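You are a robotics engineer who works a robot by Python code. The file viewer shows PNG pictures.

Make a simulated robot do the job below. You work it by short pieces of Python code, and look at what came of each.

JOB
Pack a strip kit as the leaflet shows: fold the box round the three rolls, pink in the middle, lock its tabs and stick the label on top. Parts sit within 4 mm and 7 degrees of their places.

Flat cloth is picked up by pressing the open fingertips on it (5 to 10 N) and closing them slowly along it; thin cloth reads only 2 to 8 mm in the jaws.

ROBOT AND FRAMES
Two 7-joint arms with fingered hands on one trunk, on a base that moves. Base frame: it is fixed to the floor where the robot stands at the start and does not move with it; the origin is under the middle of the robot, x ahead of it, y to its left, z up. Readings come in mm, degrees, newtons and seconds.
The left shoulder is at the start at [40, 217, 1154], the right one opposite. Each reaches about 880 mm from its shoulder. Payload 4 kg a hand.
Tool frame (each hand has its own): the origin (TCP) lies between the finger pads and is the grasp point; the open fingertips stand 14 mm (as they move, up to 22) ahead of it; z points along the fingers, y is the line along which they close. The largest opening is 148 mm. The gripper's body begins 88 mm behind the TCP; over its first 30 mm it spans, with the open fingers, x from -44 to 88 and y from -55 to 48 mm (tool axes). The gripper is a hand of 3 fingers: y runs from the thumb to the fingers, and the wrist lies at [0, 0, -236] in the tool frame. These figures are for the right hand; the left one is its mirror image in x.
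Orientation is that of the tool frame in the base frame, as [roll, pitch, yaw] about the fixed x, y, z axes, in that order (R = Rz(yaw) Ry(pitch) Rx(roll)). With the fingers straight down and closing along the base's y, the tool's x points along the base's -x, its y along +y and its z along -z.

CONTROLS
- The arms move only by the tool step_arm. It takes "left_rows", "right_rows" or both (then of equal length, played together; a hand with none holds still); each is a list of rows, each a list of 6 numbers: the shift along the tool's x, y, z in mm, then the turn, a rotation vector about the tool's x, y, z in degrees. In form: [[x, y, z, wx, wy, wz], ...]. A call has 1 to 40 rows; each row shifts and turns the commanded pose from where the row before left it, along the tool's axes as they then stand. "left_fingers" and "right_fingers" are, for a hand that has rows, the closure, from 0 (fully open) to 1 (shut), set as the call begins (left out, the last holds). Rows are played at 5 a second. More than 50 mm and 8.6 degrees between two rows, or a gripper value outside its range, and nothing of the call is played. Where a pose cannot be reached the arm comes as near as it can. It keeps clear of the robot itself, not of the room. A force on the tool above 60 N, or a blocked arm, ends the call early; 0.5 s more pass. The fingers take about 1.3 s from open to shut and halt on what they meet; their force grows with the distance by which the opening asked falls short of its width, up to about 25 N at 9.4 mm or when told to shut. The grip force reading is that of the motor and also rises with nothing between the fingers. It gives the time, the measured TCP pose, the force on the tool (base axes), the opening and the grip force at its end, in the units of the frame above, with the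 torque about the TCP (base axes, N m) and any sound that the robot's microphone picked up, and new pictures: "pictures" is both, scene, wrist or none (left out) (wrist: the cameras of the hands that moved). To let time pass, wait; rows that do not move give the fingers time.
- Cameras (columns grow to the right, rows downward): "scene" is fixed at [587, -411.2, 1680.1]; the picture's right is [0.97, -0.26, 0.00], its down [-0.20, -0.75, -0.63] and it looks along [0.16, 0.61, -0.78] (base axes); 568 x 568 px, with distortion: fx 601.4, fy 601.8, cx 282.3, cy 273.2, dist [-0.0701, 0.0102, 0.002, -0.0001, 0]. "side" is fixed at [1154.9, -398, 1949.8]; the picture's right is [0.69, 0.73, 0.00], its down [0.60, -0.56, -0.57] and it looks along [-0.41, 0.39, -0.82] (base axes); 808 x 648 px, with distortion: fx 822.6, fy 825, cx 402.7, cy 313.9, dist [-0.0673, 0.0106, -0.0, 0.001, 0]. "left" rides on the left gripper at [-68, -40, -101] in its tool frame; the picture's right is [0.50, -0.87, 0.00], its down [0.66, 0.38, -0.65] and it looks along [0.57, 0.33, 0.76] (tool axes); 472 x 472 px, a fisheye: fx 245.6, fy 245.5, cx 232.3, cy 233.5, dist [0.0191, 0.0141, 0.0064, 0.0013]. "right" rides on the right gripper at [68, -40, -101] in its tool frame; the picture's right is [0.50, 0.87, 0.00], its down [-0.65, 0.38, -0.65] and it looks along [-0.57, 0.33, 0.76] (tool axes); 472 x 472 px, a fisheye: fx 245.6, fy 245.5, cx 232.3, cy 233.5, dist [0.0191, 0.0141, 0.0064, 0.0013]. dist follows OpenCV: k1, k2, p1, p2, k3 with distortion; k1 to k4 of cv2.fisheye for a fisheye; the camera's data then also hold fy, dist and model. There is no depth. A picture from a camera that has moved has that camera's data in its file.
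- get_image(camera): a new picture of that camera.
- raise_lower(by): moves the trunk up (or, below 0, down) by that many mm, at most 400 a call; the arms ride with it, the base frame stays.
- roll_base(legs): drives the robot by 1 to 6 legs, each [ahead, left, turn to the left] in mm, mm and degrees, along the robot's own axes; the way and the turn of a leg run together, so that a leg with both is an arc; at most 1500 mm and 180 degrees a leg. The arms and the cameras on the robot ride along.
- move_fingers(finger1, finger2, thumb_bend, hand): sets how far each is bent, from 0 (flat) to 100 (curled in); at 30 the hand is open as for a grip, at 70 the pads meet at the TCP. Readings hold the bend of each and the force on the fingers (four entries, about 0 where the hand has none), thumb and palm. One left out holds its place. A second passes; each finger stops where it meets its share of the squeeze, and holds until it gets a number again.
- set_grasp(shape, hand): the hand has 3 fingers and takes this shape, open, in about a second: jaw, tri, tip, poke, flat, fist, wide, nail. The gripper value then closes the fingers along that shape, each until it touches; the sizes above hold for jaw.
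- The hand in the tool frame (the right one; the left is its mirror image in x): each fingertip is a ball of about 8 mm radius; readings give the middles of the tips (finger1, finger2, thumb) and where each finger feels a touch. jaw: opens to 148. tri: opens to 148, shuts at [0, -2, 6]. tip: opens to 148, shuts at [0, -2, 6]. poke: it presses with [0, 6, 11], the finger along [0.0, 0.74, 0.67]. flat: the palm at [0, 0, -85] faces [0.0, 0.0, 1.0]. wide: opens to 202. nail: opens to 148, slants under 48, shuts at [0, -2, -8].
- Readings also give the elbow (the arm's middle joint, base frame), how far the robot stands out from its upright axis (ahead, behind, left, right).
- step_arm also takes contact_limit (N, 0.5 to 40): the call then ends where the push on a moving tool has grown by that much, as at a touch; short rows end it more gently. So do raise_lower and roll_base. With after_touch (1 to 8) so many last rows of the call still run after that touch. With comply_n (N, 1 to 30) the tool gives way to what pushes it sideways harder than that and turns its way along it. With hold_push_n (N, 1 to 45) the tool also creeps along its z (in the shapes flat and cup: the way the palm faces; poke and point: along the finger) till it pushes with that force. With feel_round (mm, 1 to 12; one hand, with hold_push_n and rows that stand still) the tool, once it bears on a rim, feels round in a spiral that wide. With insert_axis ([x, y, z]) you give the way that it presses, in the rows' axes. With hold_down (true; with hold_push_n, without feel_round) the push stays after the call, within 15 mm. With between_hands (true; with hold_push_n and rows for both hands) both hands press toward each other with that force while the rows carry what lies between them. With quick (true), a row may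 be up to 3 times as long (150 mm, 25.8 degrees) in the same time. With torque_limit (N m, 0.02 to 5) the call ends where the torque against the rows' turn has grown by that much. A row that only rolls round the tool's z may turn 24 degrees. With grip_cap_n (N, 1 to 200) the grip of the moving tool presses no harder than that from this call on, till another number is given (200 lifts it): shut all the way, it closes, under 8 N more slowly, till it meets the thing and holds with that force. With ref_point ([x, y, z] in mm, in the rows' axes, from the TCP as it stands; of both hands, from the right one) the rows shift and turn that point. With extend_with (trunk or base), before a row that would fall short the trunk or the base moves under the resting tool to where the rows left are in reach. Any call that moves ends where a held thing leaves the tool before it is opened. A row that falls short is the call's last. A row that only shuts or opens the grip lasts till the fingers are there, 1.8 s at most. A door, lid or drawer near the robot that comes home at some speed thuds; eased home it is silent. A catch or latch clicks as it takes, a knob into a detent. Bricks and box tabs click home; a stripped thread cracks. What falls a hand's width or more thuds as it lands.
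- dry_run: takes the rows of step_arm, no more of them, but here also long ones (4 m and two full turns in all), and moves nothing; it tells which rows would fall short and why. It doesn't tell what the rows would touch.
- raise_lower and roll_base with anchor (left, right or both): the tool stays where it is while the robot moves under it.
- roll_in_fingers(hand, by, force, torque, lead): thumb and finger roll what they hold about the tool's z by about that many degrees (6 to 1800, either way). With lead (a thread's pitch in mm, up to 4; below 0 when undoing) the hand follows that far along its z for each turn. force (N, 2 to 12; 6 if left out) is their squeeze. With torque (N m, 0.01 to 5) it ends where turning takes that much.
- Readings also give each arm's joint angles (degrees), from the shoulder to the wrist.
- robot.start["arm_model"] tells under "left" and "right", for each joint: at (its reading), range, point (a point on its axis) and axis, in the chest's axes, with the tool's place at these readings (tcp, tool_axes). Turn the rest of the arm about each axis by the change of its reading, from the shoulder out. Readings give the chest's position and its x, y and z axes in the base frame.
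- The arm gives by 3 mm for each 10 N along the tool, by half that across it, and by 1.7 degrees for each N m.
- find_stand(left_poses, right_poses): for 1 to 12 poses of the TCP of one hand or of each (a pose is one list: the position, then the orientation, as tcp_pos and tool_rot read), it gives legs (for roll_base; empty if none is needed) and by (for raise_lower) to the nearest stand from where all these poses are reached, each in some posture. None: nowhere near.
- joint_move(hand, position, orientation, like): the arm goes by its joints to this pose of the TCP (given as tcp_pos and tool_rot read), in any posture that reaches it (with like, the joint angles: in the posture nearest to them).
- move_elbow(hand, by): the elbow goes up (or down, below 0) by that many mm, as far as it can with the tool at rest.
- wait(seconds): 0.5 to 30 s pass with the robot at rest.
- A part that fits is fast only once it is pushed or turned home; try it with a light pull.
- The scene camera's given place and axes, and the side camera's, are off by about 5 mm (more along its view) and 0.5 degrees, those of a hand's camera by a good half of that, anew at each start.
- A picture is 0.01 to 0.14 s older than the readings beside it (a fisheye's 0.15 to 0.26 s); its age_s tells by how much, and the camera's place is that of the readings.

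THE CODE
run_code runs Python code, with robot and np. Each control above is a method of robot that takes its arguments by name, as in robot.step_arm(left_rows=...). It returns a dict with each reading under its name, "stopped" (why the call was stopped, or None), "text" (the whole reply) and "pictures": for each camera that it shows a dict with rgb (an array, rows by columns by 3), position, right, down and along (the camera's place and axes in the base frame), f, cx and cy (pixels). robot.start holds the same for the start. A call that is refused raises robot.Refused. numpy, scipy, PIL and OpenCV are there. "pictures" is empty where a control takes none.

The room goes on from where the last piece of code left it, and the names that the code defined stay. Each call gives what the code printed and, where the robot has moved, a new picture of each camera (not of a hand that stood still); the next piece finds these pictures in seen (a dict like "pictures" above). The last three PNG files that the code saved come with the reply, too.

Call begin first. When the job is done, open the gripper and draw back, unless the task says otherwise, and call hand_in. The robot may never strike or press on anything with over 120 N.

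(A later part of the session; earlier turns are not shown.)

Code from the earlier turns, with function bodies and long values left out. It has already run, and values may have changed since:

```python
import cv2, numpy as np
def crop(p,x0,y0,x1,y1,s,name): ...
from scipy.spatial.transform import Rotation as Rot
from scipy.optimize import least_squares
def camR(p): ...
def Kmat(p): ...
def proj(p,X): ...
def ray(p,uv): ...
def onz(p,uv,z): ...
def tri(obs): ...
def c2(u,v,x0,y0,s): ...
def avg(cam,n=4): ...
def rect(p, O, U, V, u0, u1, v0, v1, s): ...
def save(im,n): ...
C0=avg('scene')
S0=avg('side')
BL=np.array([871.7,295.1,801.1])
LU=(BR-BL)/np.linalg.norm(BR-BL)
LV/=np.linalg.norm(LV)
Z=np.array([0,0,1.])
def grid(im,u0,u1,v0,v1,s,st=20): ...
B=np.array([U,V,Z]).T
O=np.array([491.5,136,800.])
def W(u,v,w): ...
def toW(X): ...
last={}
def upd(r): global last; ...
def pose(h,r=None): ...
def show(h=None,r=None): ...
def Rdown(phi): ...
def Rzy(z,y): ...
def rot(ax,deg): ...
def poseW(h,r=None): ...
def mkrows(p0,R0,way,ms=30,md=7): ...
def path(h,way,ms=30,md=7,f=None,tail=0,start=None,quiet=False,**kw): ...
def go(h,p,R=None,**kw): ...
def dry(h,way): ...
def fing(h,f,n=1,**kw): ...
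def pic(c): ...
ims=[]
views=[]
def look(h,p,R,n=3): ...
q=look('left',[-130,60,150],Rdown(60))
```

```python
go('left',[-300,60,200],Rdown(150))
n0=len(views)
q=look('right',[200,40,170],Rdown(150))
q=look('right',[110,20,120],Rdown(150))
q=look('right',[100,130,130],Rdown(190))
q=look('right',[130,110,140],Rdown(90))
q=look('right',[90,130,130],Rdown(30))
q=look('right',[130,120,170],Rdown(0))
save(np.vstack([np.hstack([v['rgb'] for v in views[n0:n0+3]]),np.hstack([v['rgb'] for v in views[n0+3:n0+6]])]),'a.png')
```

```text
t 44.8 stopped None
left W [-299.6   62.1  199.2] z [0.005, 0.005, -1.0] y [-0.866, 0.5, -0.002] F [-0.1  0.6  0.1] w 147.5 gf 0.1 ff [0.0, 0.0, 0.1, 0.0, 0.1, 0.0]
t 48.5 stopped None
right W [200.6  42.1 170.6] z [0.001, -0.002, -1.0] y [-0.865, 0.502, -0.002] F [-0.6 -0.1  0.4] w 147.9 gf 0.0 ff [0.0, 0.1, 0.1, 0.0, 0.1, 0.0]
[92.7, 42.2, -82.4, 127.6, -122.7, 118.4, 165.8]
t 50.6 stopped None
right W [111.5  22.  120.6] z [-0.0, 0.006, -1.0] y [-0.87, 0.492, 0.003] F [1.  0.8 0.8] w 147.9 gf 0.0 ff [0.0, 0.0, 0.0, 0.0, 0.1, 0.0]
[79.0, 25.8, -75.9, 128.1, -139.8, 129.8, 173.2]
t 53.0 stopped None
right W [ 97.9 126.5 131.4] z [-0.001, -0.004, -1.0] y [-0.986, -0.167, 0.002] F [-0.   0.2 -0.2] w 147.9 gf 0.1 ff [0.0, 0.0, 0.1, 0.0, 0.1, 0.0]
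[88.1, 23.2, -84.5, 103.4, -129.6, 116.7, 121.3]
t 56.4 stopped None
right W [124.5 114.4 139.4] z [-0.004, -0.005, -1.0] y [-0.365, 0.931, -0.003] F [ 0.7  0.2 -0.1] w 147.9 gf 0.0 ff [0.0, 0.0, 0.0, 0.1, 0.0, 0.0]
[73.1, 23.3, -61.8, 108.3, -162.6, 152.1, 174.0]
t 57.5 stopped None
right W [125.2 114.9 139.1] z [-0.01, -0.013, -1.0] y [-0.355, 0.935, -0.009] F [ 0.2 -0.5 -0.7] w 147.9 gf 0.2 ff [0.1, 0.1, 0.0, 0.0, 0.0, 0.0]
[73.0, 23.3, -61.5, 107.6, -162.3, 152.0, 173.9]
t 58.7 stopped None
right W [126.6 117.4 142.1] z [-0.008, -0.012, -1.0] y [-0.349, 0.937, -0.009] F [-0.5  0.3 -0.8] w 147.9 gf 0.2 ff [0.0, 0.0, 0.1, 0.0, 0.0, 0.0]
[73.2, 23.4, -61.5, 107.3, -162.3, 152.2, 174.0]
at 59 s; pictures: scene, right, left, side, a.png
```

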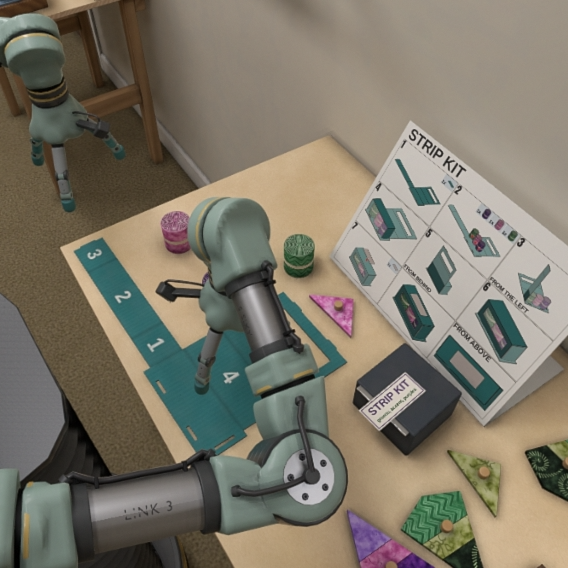

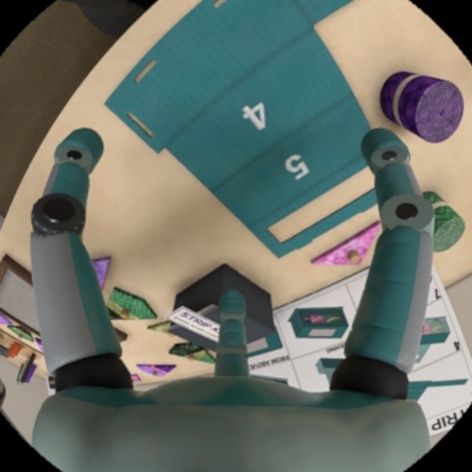

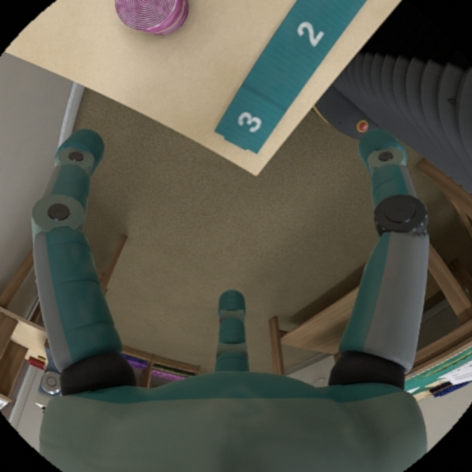

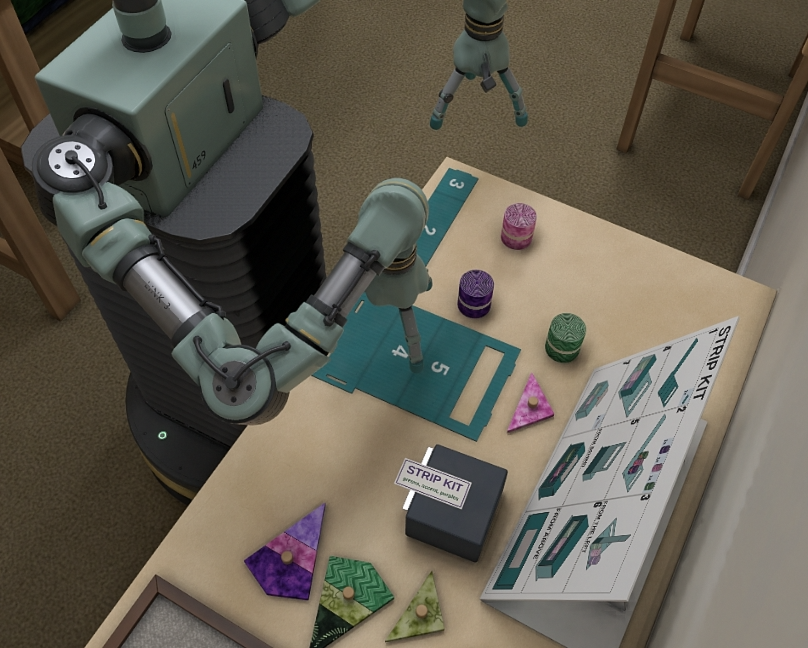

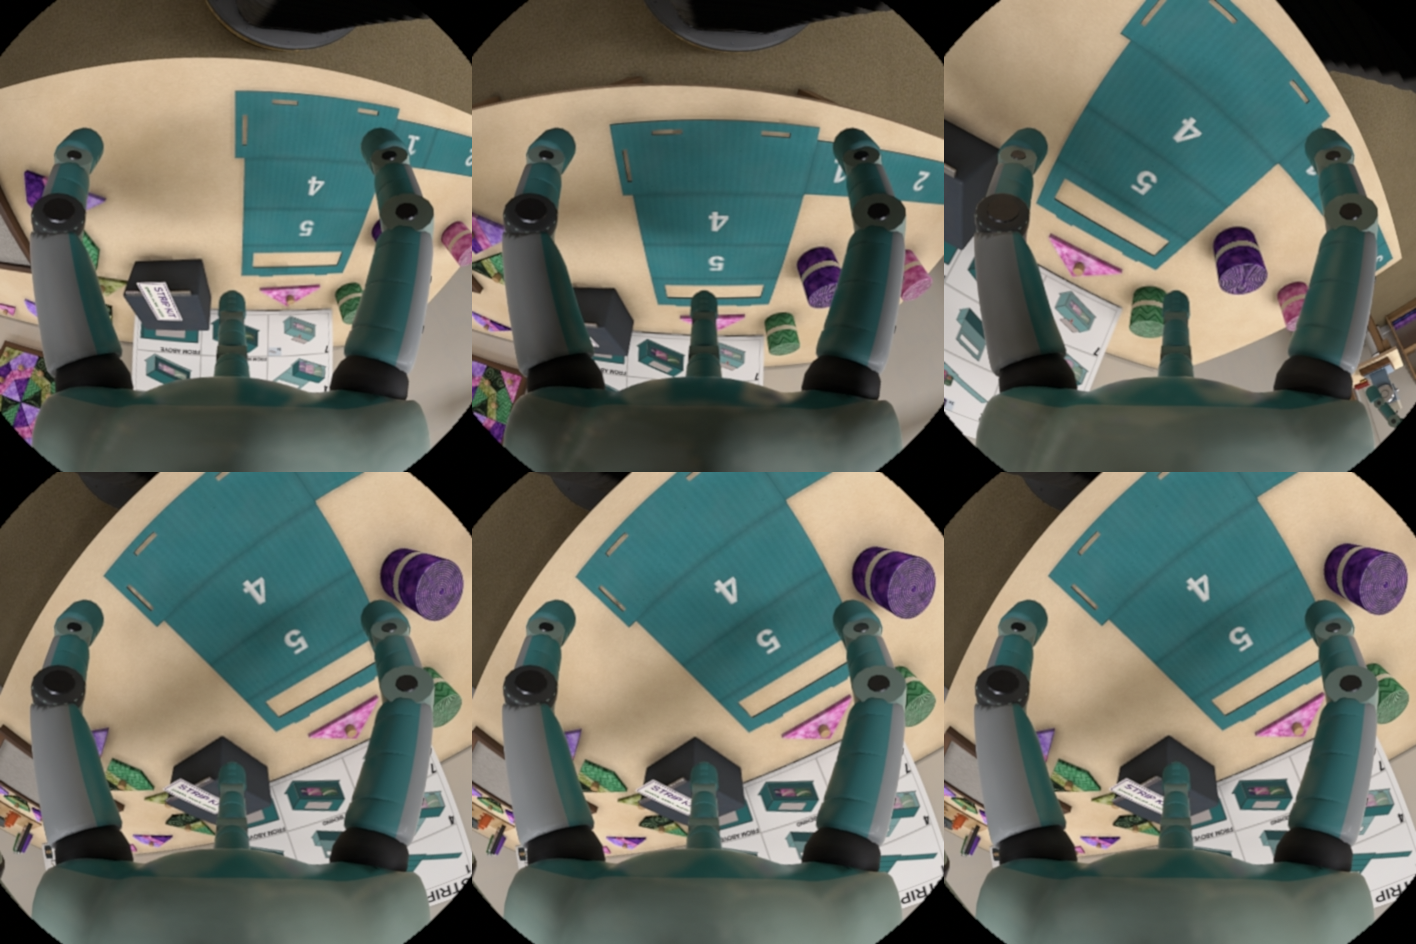

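```python
views=views[:-2]
print(dry('right',[([130,100,150],Rdown(60))]))
go('right',[130,100,150],Rdown(200))
q=look('right',[110,130,140],Rdown(260))
q=look('right',[100,100,130],Rdown(330))
q=look('right',[130,60,130],Rdown(30))
print(last['text'])
```

```text
right hand would fall short: row 1, 2 (row 1: joint 5, 7 at its end (1 is at the shoulder); short by 10.0 mm and 25.0 degrees; another posture of the arm reaches the last pose; with extend_with the robot looks for a place from which the rows are in reach)
right fingertips at the last pose, as now bent (base frame): [[683.0, 113.0, 942.0], [660.0, -27.0, 942.0], [550.0, 63.0, 942.0]]
t 61.7 stopped None
right W [131.2 100.  148. ] z [0.007, -0.003, -1.0] y [-0.941, -0.339, -0.005] F [-0.3 -0.1  0.4] w 147.9 gf 0.1 ff [0.0, 0.0, 0.0, 0.1, 0.0, 0.1]
t 64.8 stopped None
right W [109.2 130.3 139. ] z [-0.002, -0.001, -1.0] y [-0.172, -0.985, 0.002] F [0.4 0.5 0. ] w 147.9 gf 0.0 ff [0.0, 0.0, 0.0, 0.1, 0.0, 0.0]
[92.0, 24.8, -88.9, 103.7, -124.1, 111.3, 52.5]
t 67.8 stopped None
right W [100.5 101.7 131.9] z [-0.001, -0.002, -1.0] y [0.863, -0.506, 0.0] F [-1.   0.2 -0.2] w 147.9 gf 0.2 ff [0.0, 0.1, 0.1, 0.1, 0.1, 0.0]
[97.7, 24.3, -96.3, 109.6, -116.2, 102.2, -6.9]
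t 70.6 stopped None
right W [130.   58.3 131.2] z [0.002, 0.001, -1.0] y [0.863, 0.506, 0.002] F [ 1.4  1.6 -0.2] w 147.9 gf 0.0 ff [0.0, 0.0, 0.0, 0.0, 0.0, 0.1]
[103.2, 29.2, -102.5, 121.3, -111.8, 94.6, -58.8]
time: 70.6
left_tcp_pos: [445.1, 438.3, 999.1]
left_tool_rot: [-179.9, 0.4, 170.5]
left_wrist_force: [0.8, -0.5, 0.3]
left_mean force: [-0.11, -0.08, -0.25]
left_torque: [0.02, 0.0, 0.0]
left_grip_width: 147.5
left_finger_force: 0.0
left_shape: jaw
left_bend: [30.0, 30.0, 30.0]
left_finger forces: [0.1, 0.1, 0.1, 0.0, 0.0, 0.0]
left_fingertips: [[-71.1, 40.7, 6.5], [70.6, 40.6, 6.5], [0.0, -82.2, 5.7]]
left_joint angles: [115.5, 65.5, -104.9, 119.2, -113.7, 112.2, -104.1]
left_elbow: [188.0, 558.4, 1218.3]
right_tcp_pos: [592.0, 35.0, 931.2]
right_tool_rot: [179.9, 0.0, 51.1]
right_wrist_force: [2.0, -0.7, -0.2]
right_mean force: [0.04, 0.19, -0.07]
right_torque: [-0.01, 0.0, -0.03]
right_grip_width: 147.9
right_finger_force: 0.0
right_shape: jaw
right_bend: [30.0, 30.0, 30.0]
right_finger forces: [0.0, 0.0, 0.0, 0.0, 0.0, 0.1]
right_fingertips: [[70.7, 40.8, 5.8], [-71.2, 41.3, 6.1], [-0.3, -81.7, 6.1]]
right_joint angles: [103.2, 29.2, -102.5, 121.3, -111.8, 94.6, -58.8]
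right_elbow: [656.2, -232.4, 1217.0]
trunk travel left (down, up): [-320.0, 186.0]
robot x, y, heading: [184.3, -13.8, 20.3]
stands out: [492.0, 276.0, 610.0, 435.0]
chest position: [188.5, -12.7, 1148.1]
chest axes: [[0.9364, 0.351, -0.004], [-0.351, 0.9364, -0.0011], [0.0034, 0.0024, 1.0]]
at 71 s; pictures: scene, right, side
```

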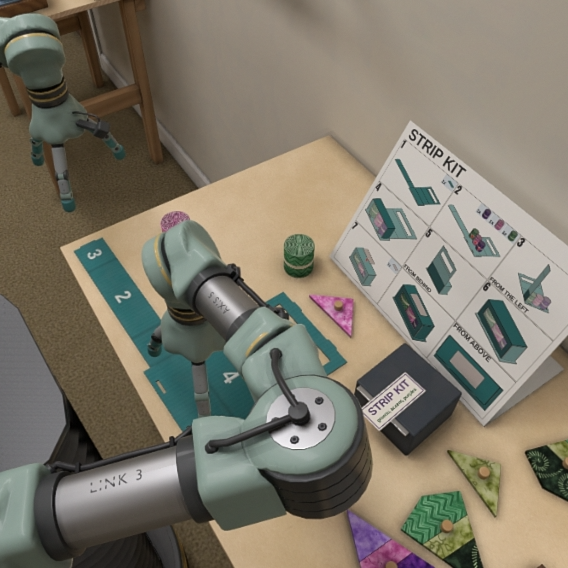

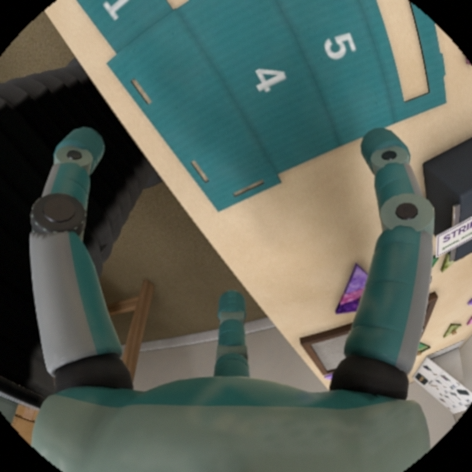

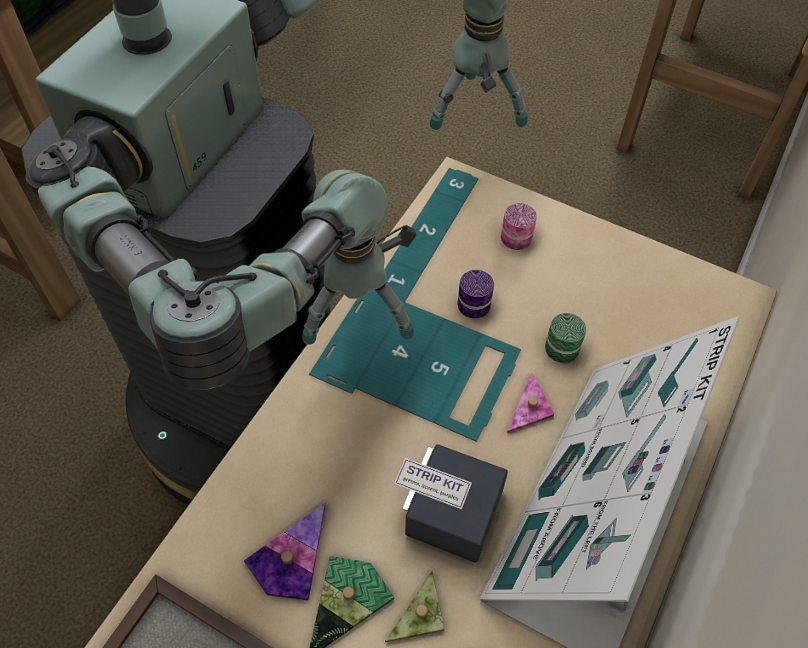

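```python
from scipy.ndimage import map_coordinates
# blank dims (blank frame; origin base near-left corner)
D0=dict(bu=195,bv=79,s0=12.5,s1=74.5,se=-324,pu=183,pv=289,w0=18,w1=165,wv0=234,wv1=268)
def edges(D):
    d=type('o',(),D)
    return [((0,0),(d.bu,0),(0,-1)),((d.bu,0),(d.bu,d.bv),(1,0)),((d.pu,d.bv+3),(d.pu,d.pv),(1,0)),
    ((0,d.pv),(26,d.pv),(0,1)),((60,d.pv),(124,d.pv),(0,1)),((158,d.pv),(d.pu,d.pv),(0,1)),
    ((0,d.s1+3),(0,d.pv),(-1,0)),((d.se,d.s1),(-3,d.s1),(0,1)),((d.se,d.s0),(-3,d.s0),(0,-1)),
    ((d.se,d.s0),(d.se,d.s0+13),(-1,0)),((d.se,d.s1-13),(d.se,d.s1),(-1,0)),
    ((d.w0,d.wv0),(d.w1,d.wv0),(0,1)),((d.w0,d.wv1),(d.w1,d.wv1),(0,-1)),((d.w0,d.wv0),(d.w0,d.wv1),(1,0)),((d.w1,d.wv0),(d.w1,d.wv1),(-1,0))]
def adj(p,c):
    q=dict(p);R=camR(p);Rn=Rot.from_rotvec(np.radians(c[3:])).as_matrix()@R
    q['position']=p['position']+R.T@np.array(c[:3]);q['right'],q['down'],q['along']=Rn;return q
def b2w(bp,P):
    P=np.atleast_2d(np.array(P,float));return P@rot(Z,bp[2]).T+np.array([bp[0],bp[1],bp[3]])
def w2base(P): return np.atleast_2d(P)@B.T+O
TH=2.0
def edgepts(D,bp,q,idx):
    E=edges(D);A=np.array([e[0] for e in E],float);Bb=np.array([e[1] for e in E],float);N=np.array([e[2] for e in E],float)
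    k=idx[:,0].astype(int);t=idx[:,1:2]
    P=np.c_[A[k]*(1-t)+Bb[k]*t,np.zeros(len(k))];n=np.c_[N[k],np.zeros(len(k))]
    X=w2base(b2w(bp,P));nb=w2base(b2w(bp,P+n))-X
    X[:,2]+=TH*(np.sum(nb*(q['position']-X),1)<0)
    return X,nb
def measure(D,bp,q,rng=6,sel=None):
    idx=[]
    for k,e in enumerate(edges(D)):
        if sel is not None and k not in sel: continue
        L=np.linalg.norm(np.subtract(e[0],e[1]));n=max(1,int(L/7))
        idx+=[(k,(3+(L-6)*(i+.5)/n)/L) for i in range(n)]
    idx=np.array(idx);X,nb=edgepts(D,bp,q,idx);uv=proj(q,X);tb=np.cross(nb,Z)
    tg=proj(q,X+tb)-uv;tg/=np.linalg.norm(tg,axis=1)[:,None];nn=np.c_[-tg[:,1],tg[:,0]]
    nn*=np.sign(np.sum(nn*(proj(q,X+nb)-uv),1))[:,None]
    im=q['rgb'].astype(float);H,Wd=im.shape[:2];s=np.arange(-rng-3,rng+3.01,.25);out=[]
    for i in range(len(idx)):
        pp=uv[i]+s[:,None]*nn[i]
        if pp.min()<2 or pp[:,0].max()>Wd-3 or pp[:,1].max()>H-3: continue
        pr=np.array([map_coordinates(im[...,c],[pp[:,1],pp[:,0]],order=1) for c in range(3)]).T
        g=np.gradient(pr[:,0]);j=12+np.argmax(g[12:-12]);a=pr[j-12];b=pr[j+12]
        if not(a[0]<0.65*a[1] and a[2]>0.9*a[1] and a[1]>50 and b[0]>115 and b[0]>b[1]>b[2] and b[0]<1.35*b[1]): continue
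        m=(a[0]+b[0])/2;seg=pr[j-12:j+13,0];kk=np.where((seg[:-1]<m)&(seg[1:]>=m))[0]
        if len(kk)!=1: continue
        kk=kk[0];sv=s[j-12+kk]+.25*(m-seg[kk])/(seg[kk+1]-seg[kk])
        out.append(np.r_[idx[i],uv[i]+sv*nn[i],nn[i]])
    return np.array(out).reshape(-1,6)
def eres(D,bp,q,M):
    X,_=edgepts(D,bp,q,M[:,:2]);return np.sum((proj(q,X)-M[:,2:4])*M[:,4:6],1)
C0['hand']='scene';S0['hand']='side'
allv=views+[C0,S0];cams=['left','right','scene','side'];dk=list(D0)
def unpack(x):
    return dict(zip(dk,x[4:4+len(dk)])),x[:4],{c:x[4+len(dk)+6*i:10+len(dk)+6*i] for i,c in enumerate(cams)},x[28+len(dk):].reshape(-1,6)
x=np.r_[0,0,0,-2,[D0[k] for k in dk],np.zeros(24),np.zeros(6*len(views))]
def camof(i,cal,pe):
    q=adj(allv[i],cal[allv[i]['hand']])
    return adj(q,pe[i]) if i<len(views) else q
for it,rng in enumerate((7,4,2)):
    D,bp,cal,pe=unpack(x);Ms=[measure(D,bp,camof(i,cal,pe),rng) for i in range(len(allv))]
    def res(x):
        D,bp,cal,pe=unpack(x)
        r=[eres(D,bp,camof(i,cal,pe),Ms[i])/0.5 for i in range(len(allv))]
        r+=[cal[c]/(np.array([2,2,2,.3,.3,.3]) if c in('left','right') else np.array([5,5,8,.5,.5,.5])) for c in cams]
        r+=[(pe/np.array([.7,.7,.7,.12,.12,.12])).ravel()]
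        return np.concatenate(r)
    sol=least_squares(res,x,loss='soft_l1',max_nfev=8);x=sol.x
    print([len(m) for m in Ms],np.std(sol.fun))
D,bp,cal,pe=unpack(x)
print({k:round(v,1) for k,v in D.items()},np.round(bp,2).tolist());print({k:np.round(v,2).tolist() for k,v in cal.items()});print(np.round(pe,2).tolist())
```

```text
[89, 94, 139, 159, 183, 166, 123, 192, 187, 176, 137, 219, 125, 106, 242, 254] 1.6263962389667572
[90, 95, 140, 159, 186, 169, 125, 193, 189, 175, 139, 224, 123, 107, 242, 254] 0.9630417534925109
[90, 95, 141, 159, 186, 169, 125, 193, 191, 175, 139, 222, 123, 107, 241, 254] 0.5155444951500393
{'bu': np.float64(195.9), 'bv': np.float64(79.0), 's0': np.float64(13.3), 's1': np.float64(75.6), 'se': np.float64(-323.1), 'pu': np.float64(184.9), 'pv': np.float64(289.9), 'w0': np.float64(18.6), 'w1': np.float64(166.3), 'wv0': np.float64(234.4), 'wv1': np.float64(268.1)} [1.42, 0.2, 0.06, -0.2]
{'left': [0.23, -0.03, 1.27, 0.16, -0.19, -0.19], 'right': [0.43, 0.38, 2.04, 0.03, 0.12, -0.07], 'scene': [-0.02, 0.27, -3.41, -0.06, -0.1, -0.04], 'side': [-0.31, -0.49, 2.54, 0.08, 0.01, 0.26]}
[[0.04, 0.15, 0.61, 0.06, 0.02, -0.03], [0.63, -0.02, 0.19, -0.03, -0.13, -0.1], [-0.29, 0.01, -0.07, 0.02, 0.02, 0.01], [-0.67, -0.61, 0.49, -0.21, -0.12, -0.01], [0.12, -0.11, -0.06, 0.11, 0.05, 0.13], [0.66, 0.38, -0.94, -0.16, 0.08, 0.05], [-0.29, 0.21, 0.21, 0.08, -0.02, -0.04], [0.09, -0.28, 0.03, -0.09, 0.02, 0.02], [0.54, -0.68, 0.34, -0.01, 0.01, -0.04], [-0.42, 0.11, 0.45, -0.02, -0.03, -0.01], [0.34, 0.17, 0.46, -0.01, 0.11, -0.05], [-1.38, 0.91, 0.2, 0.05, -0.03, 0.02], [0.32, -0.26, -0.52, 0.0, -0.03, 0.08], [0.49, 0.37, 0.05, 0.07, 0.0, -0.04]]
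at 71 s; pictures: none, as the robot has not moved
```

```python
CAL=cal;BP=bp.copy()
cv_=[camof(i,cal,pe) for i in range(len(allv))]
def cam(c,n=2):
    q=adj(avg(c,n) if n>1 else pic(c),CAL[c]);return q
def top(q,bp,u0,u1,v0,v1,s,h=2,st=10):
    Rb=B@rot(Z,bp[2]);Ob=w2base(b2w(bp,[0,0,h]))[0]
    return grid(rect(q,Ob,Rb[:,0],Rb[:,1],u0,u1,v0,v1,s),u0,u1,v0,v1,s,st)
save(np.vstack([top(cv_[1],BP,-90,210,-10,100,5),top(cv_[8],BP,-90,210,-10,100,5)]),'a.png')
save(np.hstack([top(cv_[11],BP,-10,200,60,305,4),top(cv_[12],BP,-10,200,60,305,4)]),'b.png')
save(np.vstack([top(cv_[0],BP,-340,0,0,90,4.5),top(cv_[6],BP,-340,0,0,90,4.5)]),'c.png')
```

```text
at 71 s; pictures: a.png, b.png, c.png
```

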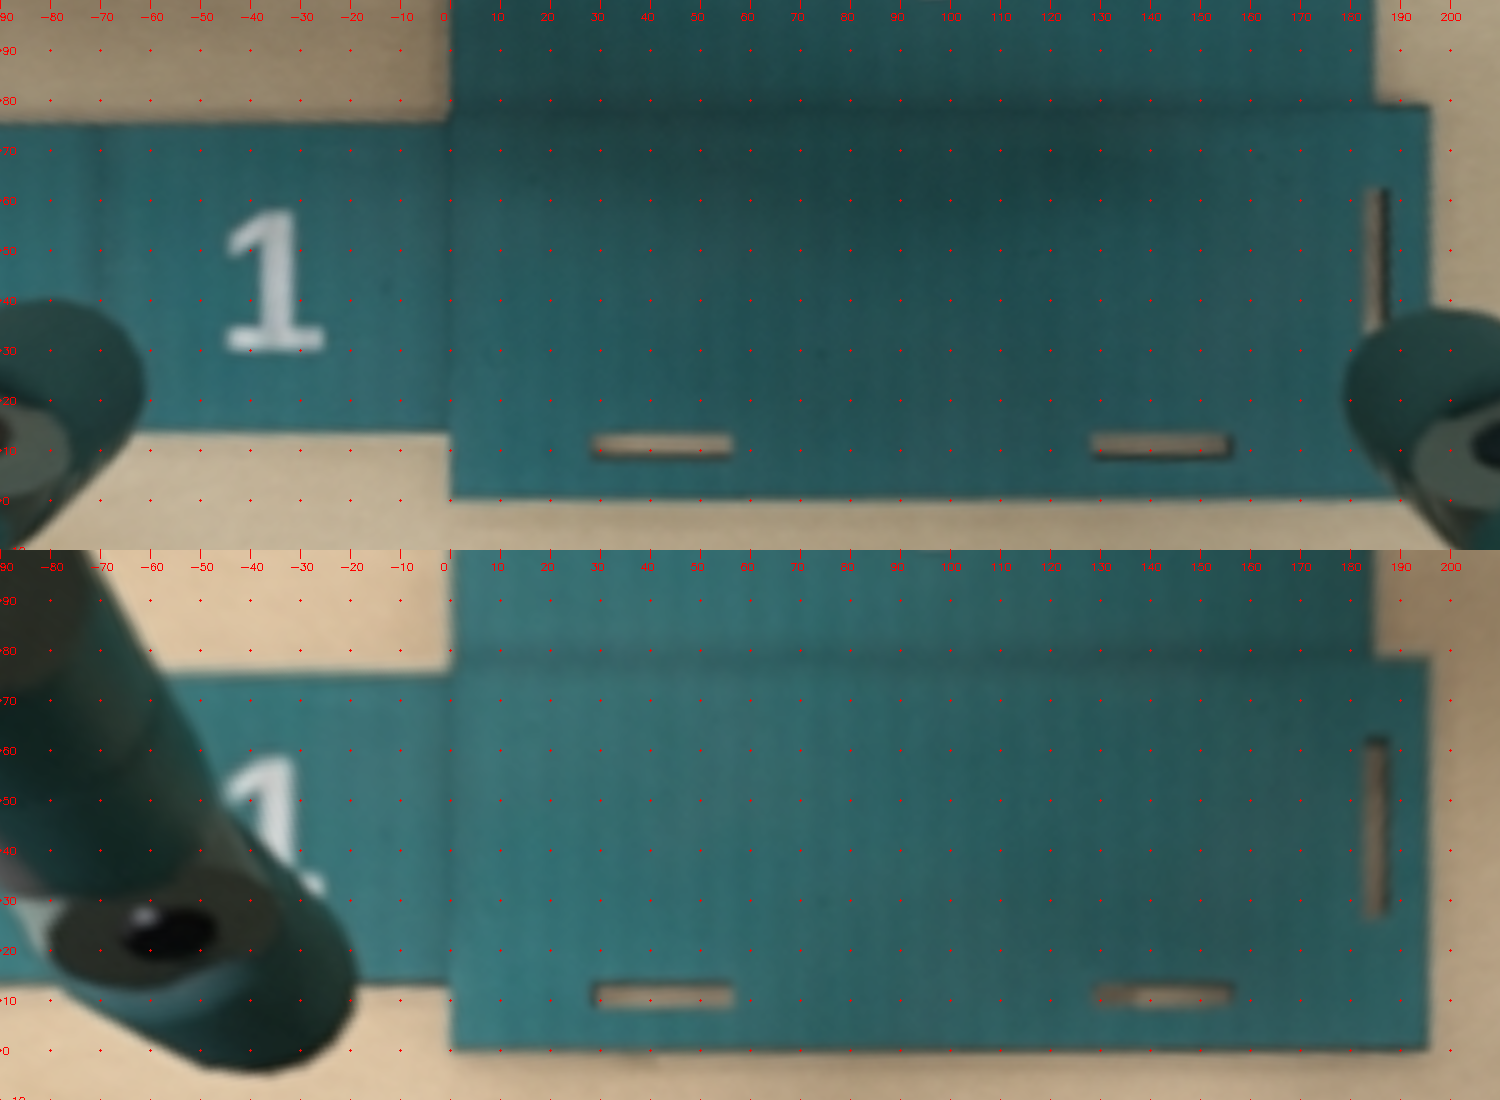

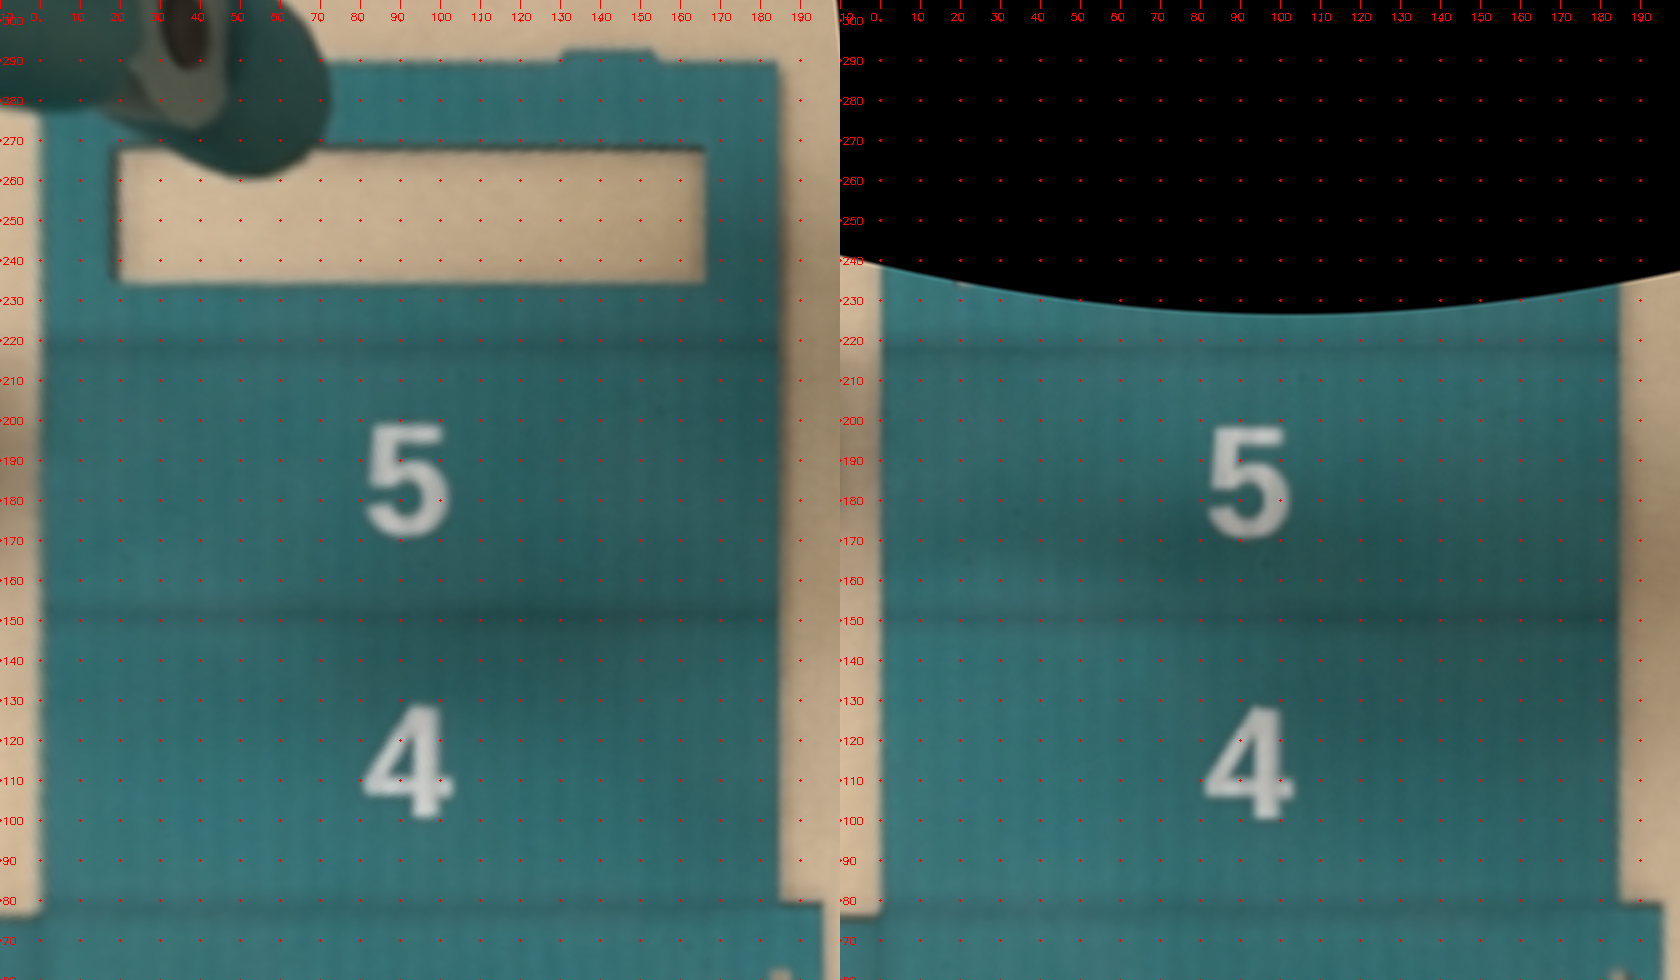

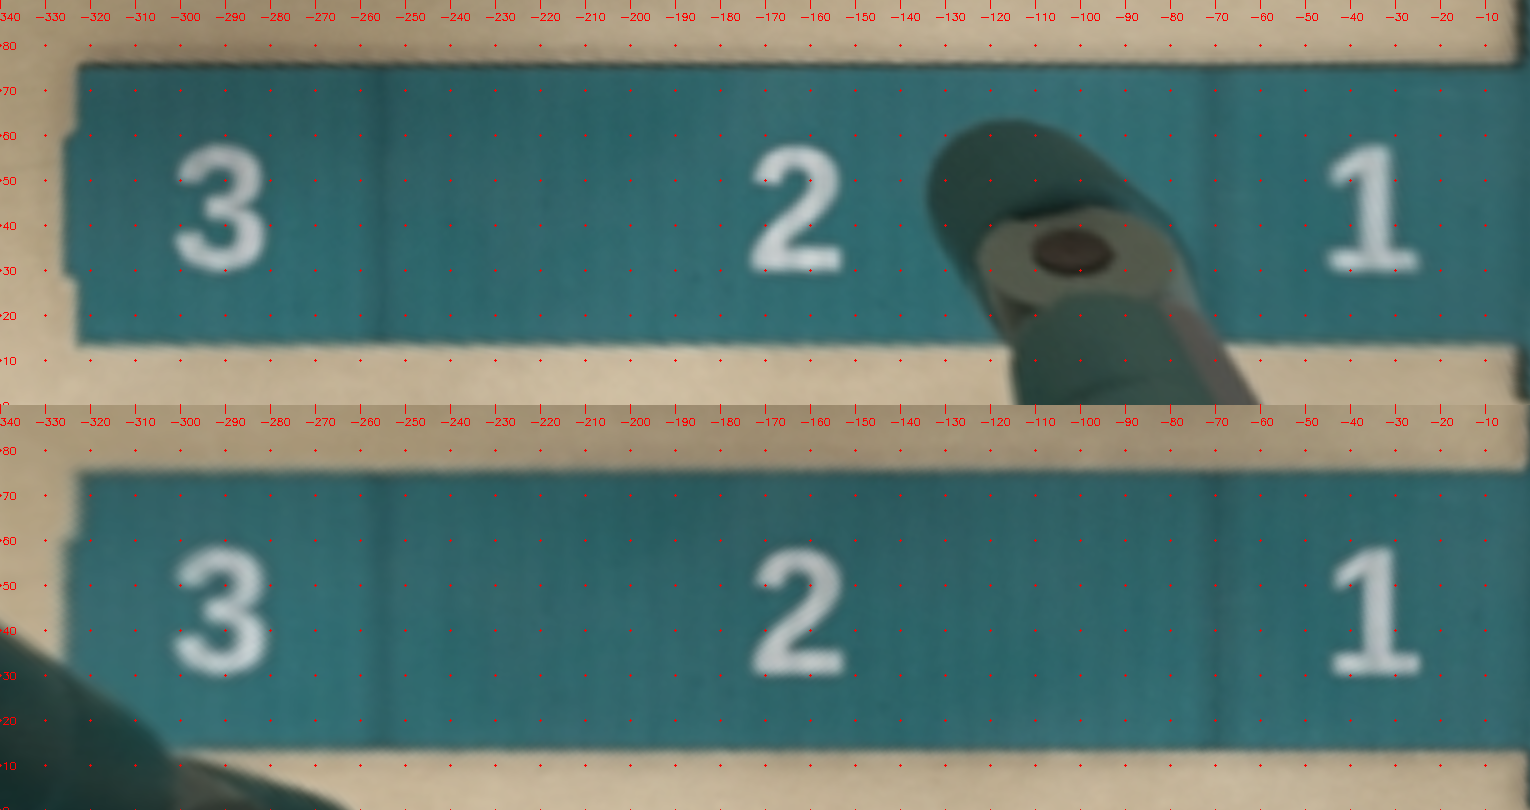

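```python
W0=np.array([0,0,0,0.])
rolls={'pink':(-218,192),'purple':(-49,184),'green':(-32,350)}
rowsim=[]
for nm,vs in (('purple',[3,4,5,6,10,14,15]),('pink',[6,14,15]),('green',[14,15,8,9])):
    u,v=rolls[nm];rowsim+=[top(cv_[i],W0,u-40,u+40,v-40,v+40,4,h=63.5) for i in vs]
rowsim.append(np.zeros_like(rowsim[0]))
save(np.vstack([np.hstack(rowsim[i*5:i*5+5]) for i in range(3)]),'a.png')
```

```text
at 71 s; pictures: a.png
```

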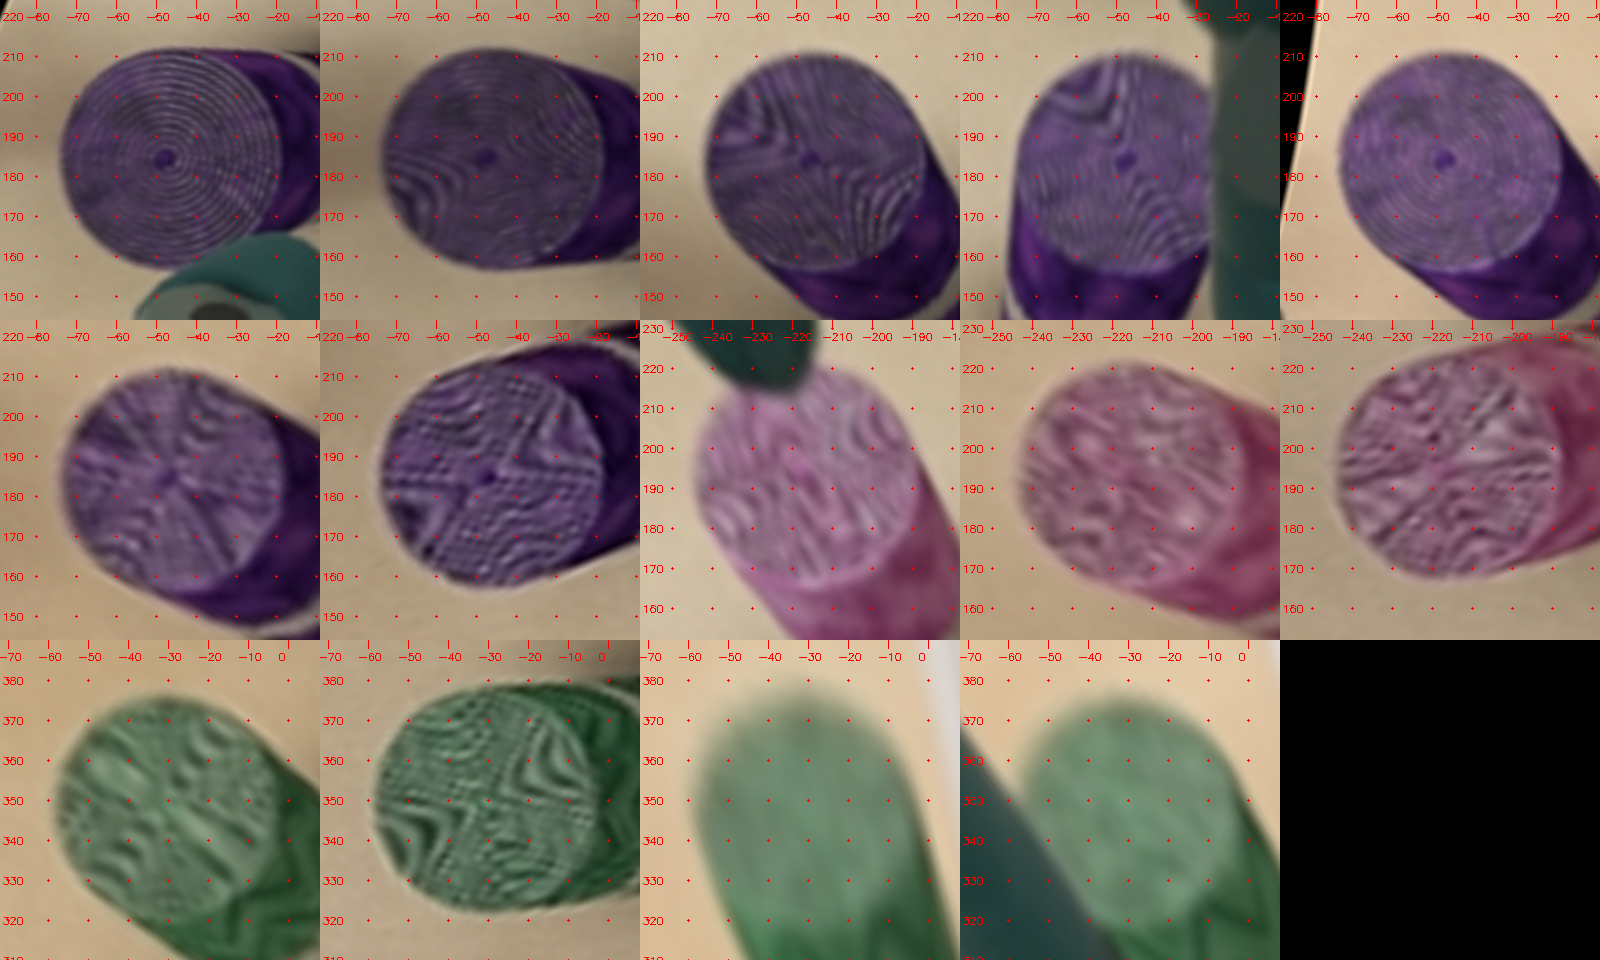

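```python
LN=np.cross(LU,LV)
lu,lv,ln=B.T@LU,B.T@LV,B.T@LN;lo=toW(BL);print(lu,lv,ln,lo)
def leafpose(a,b,d=160,tilt=0):
    z=-ln;up=lv
    R=Rzy(z,-0.5*up+0.866*lu)
    campos=lo+a*lu+b*lv+d*ln
    return campos-R@np.array([68,-40,-101.]),R
p,R=leafpose(205,245);print(p,R, R@np.array([68,-40,0.]))
way=[([150,150,200],Rdown(330)),(p+60*ln,R),(p,R)]
print(dry('right',way))
p4,_=leafpose(70,185);print(p4,dry('right',way+[(p4,R)]))
```

```text
[ 1.  -0.1 -0. ] [0.  0.5 0.9] [-0.  -0.9  0.5] [-14.4 411.9   1.1]
[192.9 436.5 173.7] [[ 0.5  0.9  0. ]
 [ 0.4 -0.3  0.9]
 [ 0.7 -0.4 -0.5]] [ 1.5 40.6 67.6]
every row is in reach
right fingertips at the last pose, as now bent (base frame): [[1015.0, 50.0, 1004.0], [933.0, 99.0, 898.0], [971.0, 185.0, 1004.0]]
[ 56.4 412.4 122.4] every row is in reach
right fingertips at the last pose, as now bent (base frame): [[944.0, 169.0, 953.0], [862.0, 218.0, 847.0], [901.0, 305.0, 953.0]]
at 71 s; pictures: scene, side
```

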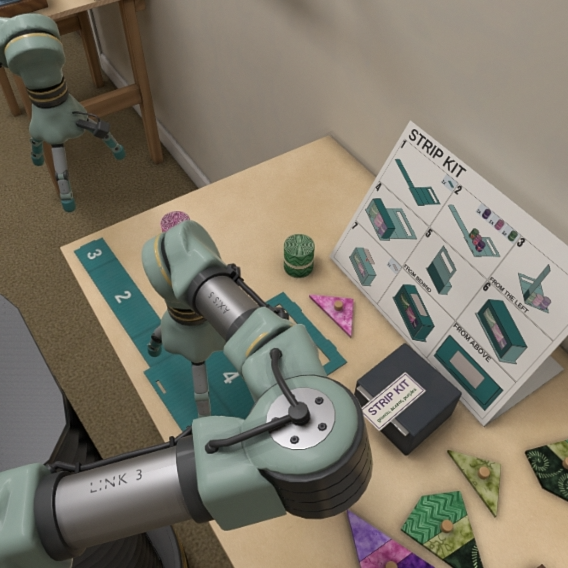

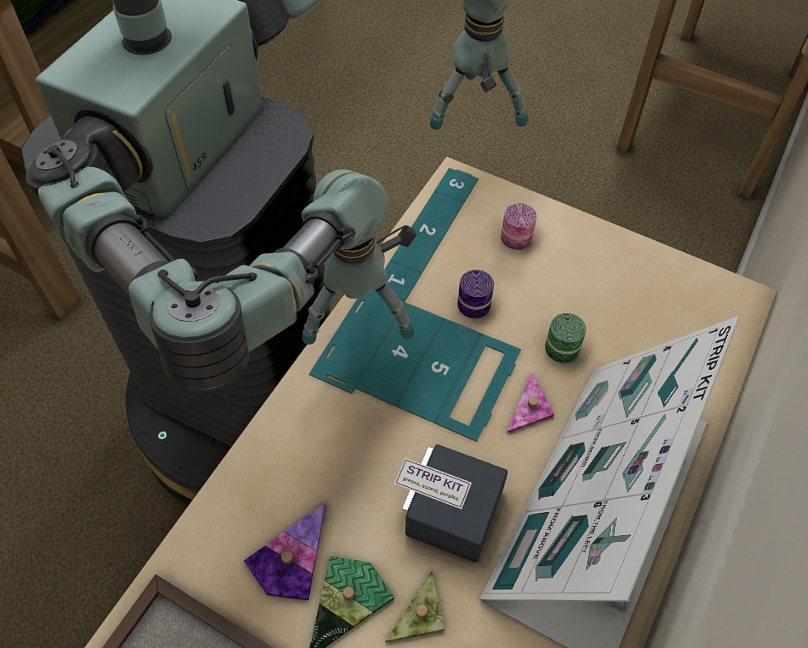

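```python
path('right',way,tail=1);upd(robot.wait(seconds=0.6));L2=cam('right',4)
save(rect(L2,BL,LU,LV,125,290,165,275,8),'a.png')
go('right',p4,R,tail=1);upd(robot.wait(seconds=0.6));L4=cam('right',4)
save(rect(L4,BL,LU,LV,-5,150,80,190,8),'b.png')
```

```text
t 75.4 stopped None
right W [193.2 433.7 172. ] z [0.045, 0.853, -0.52] y [0.848, -0.307, -0.432] F [ 0.1 -0.4  0.6] w 147.9 gf 0.1 ff [0.0, 0.0, 0.0, 0.0, 0.0, 0.0]
t 77.6 stopped None
right W [ 57.7 415.1 123.6] z [0.048, 0.857, -0.514] y [0.852, -0.303, -0.427] F [ 0.2 -0.9  0.2] w 147.9 gf 0.1 ff [0.0, 0.0, 0.0, 0.0, 0.1, 0.0]
at 78 s; pictures: scene, right, side, a.png, b.png
```

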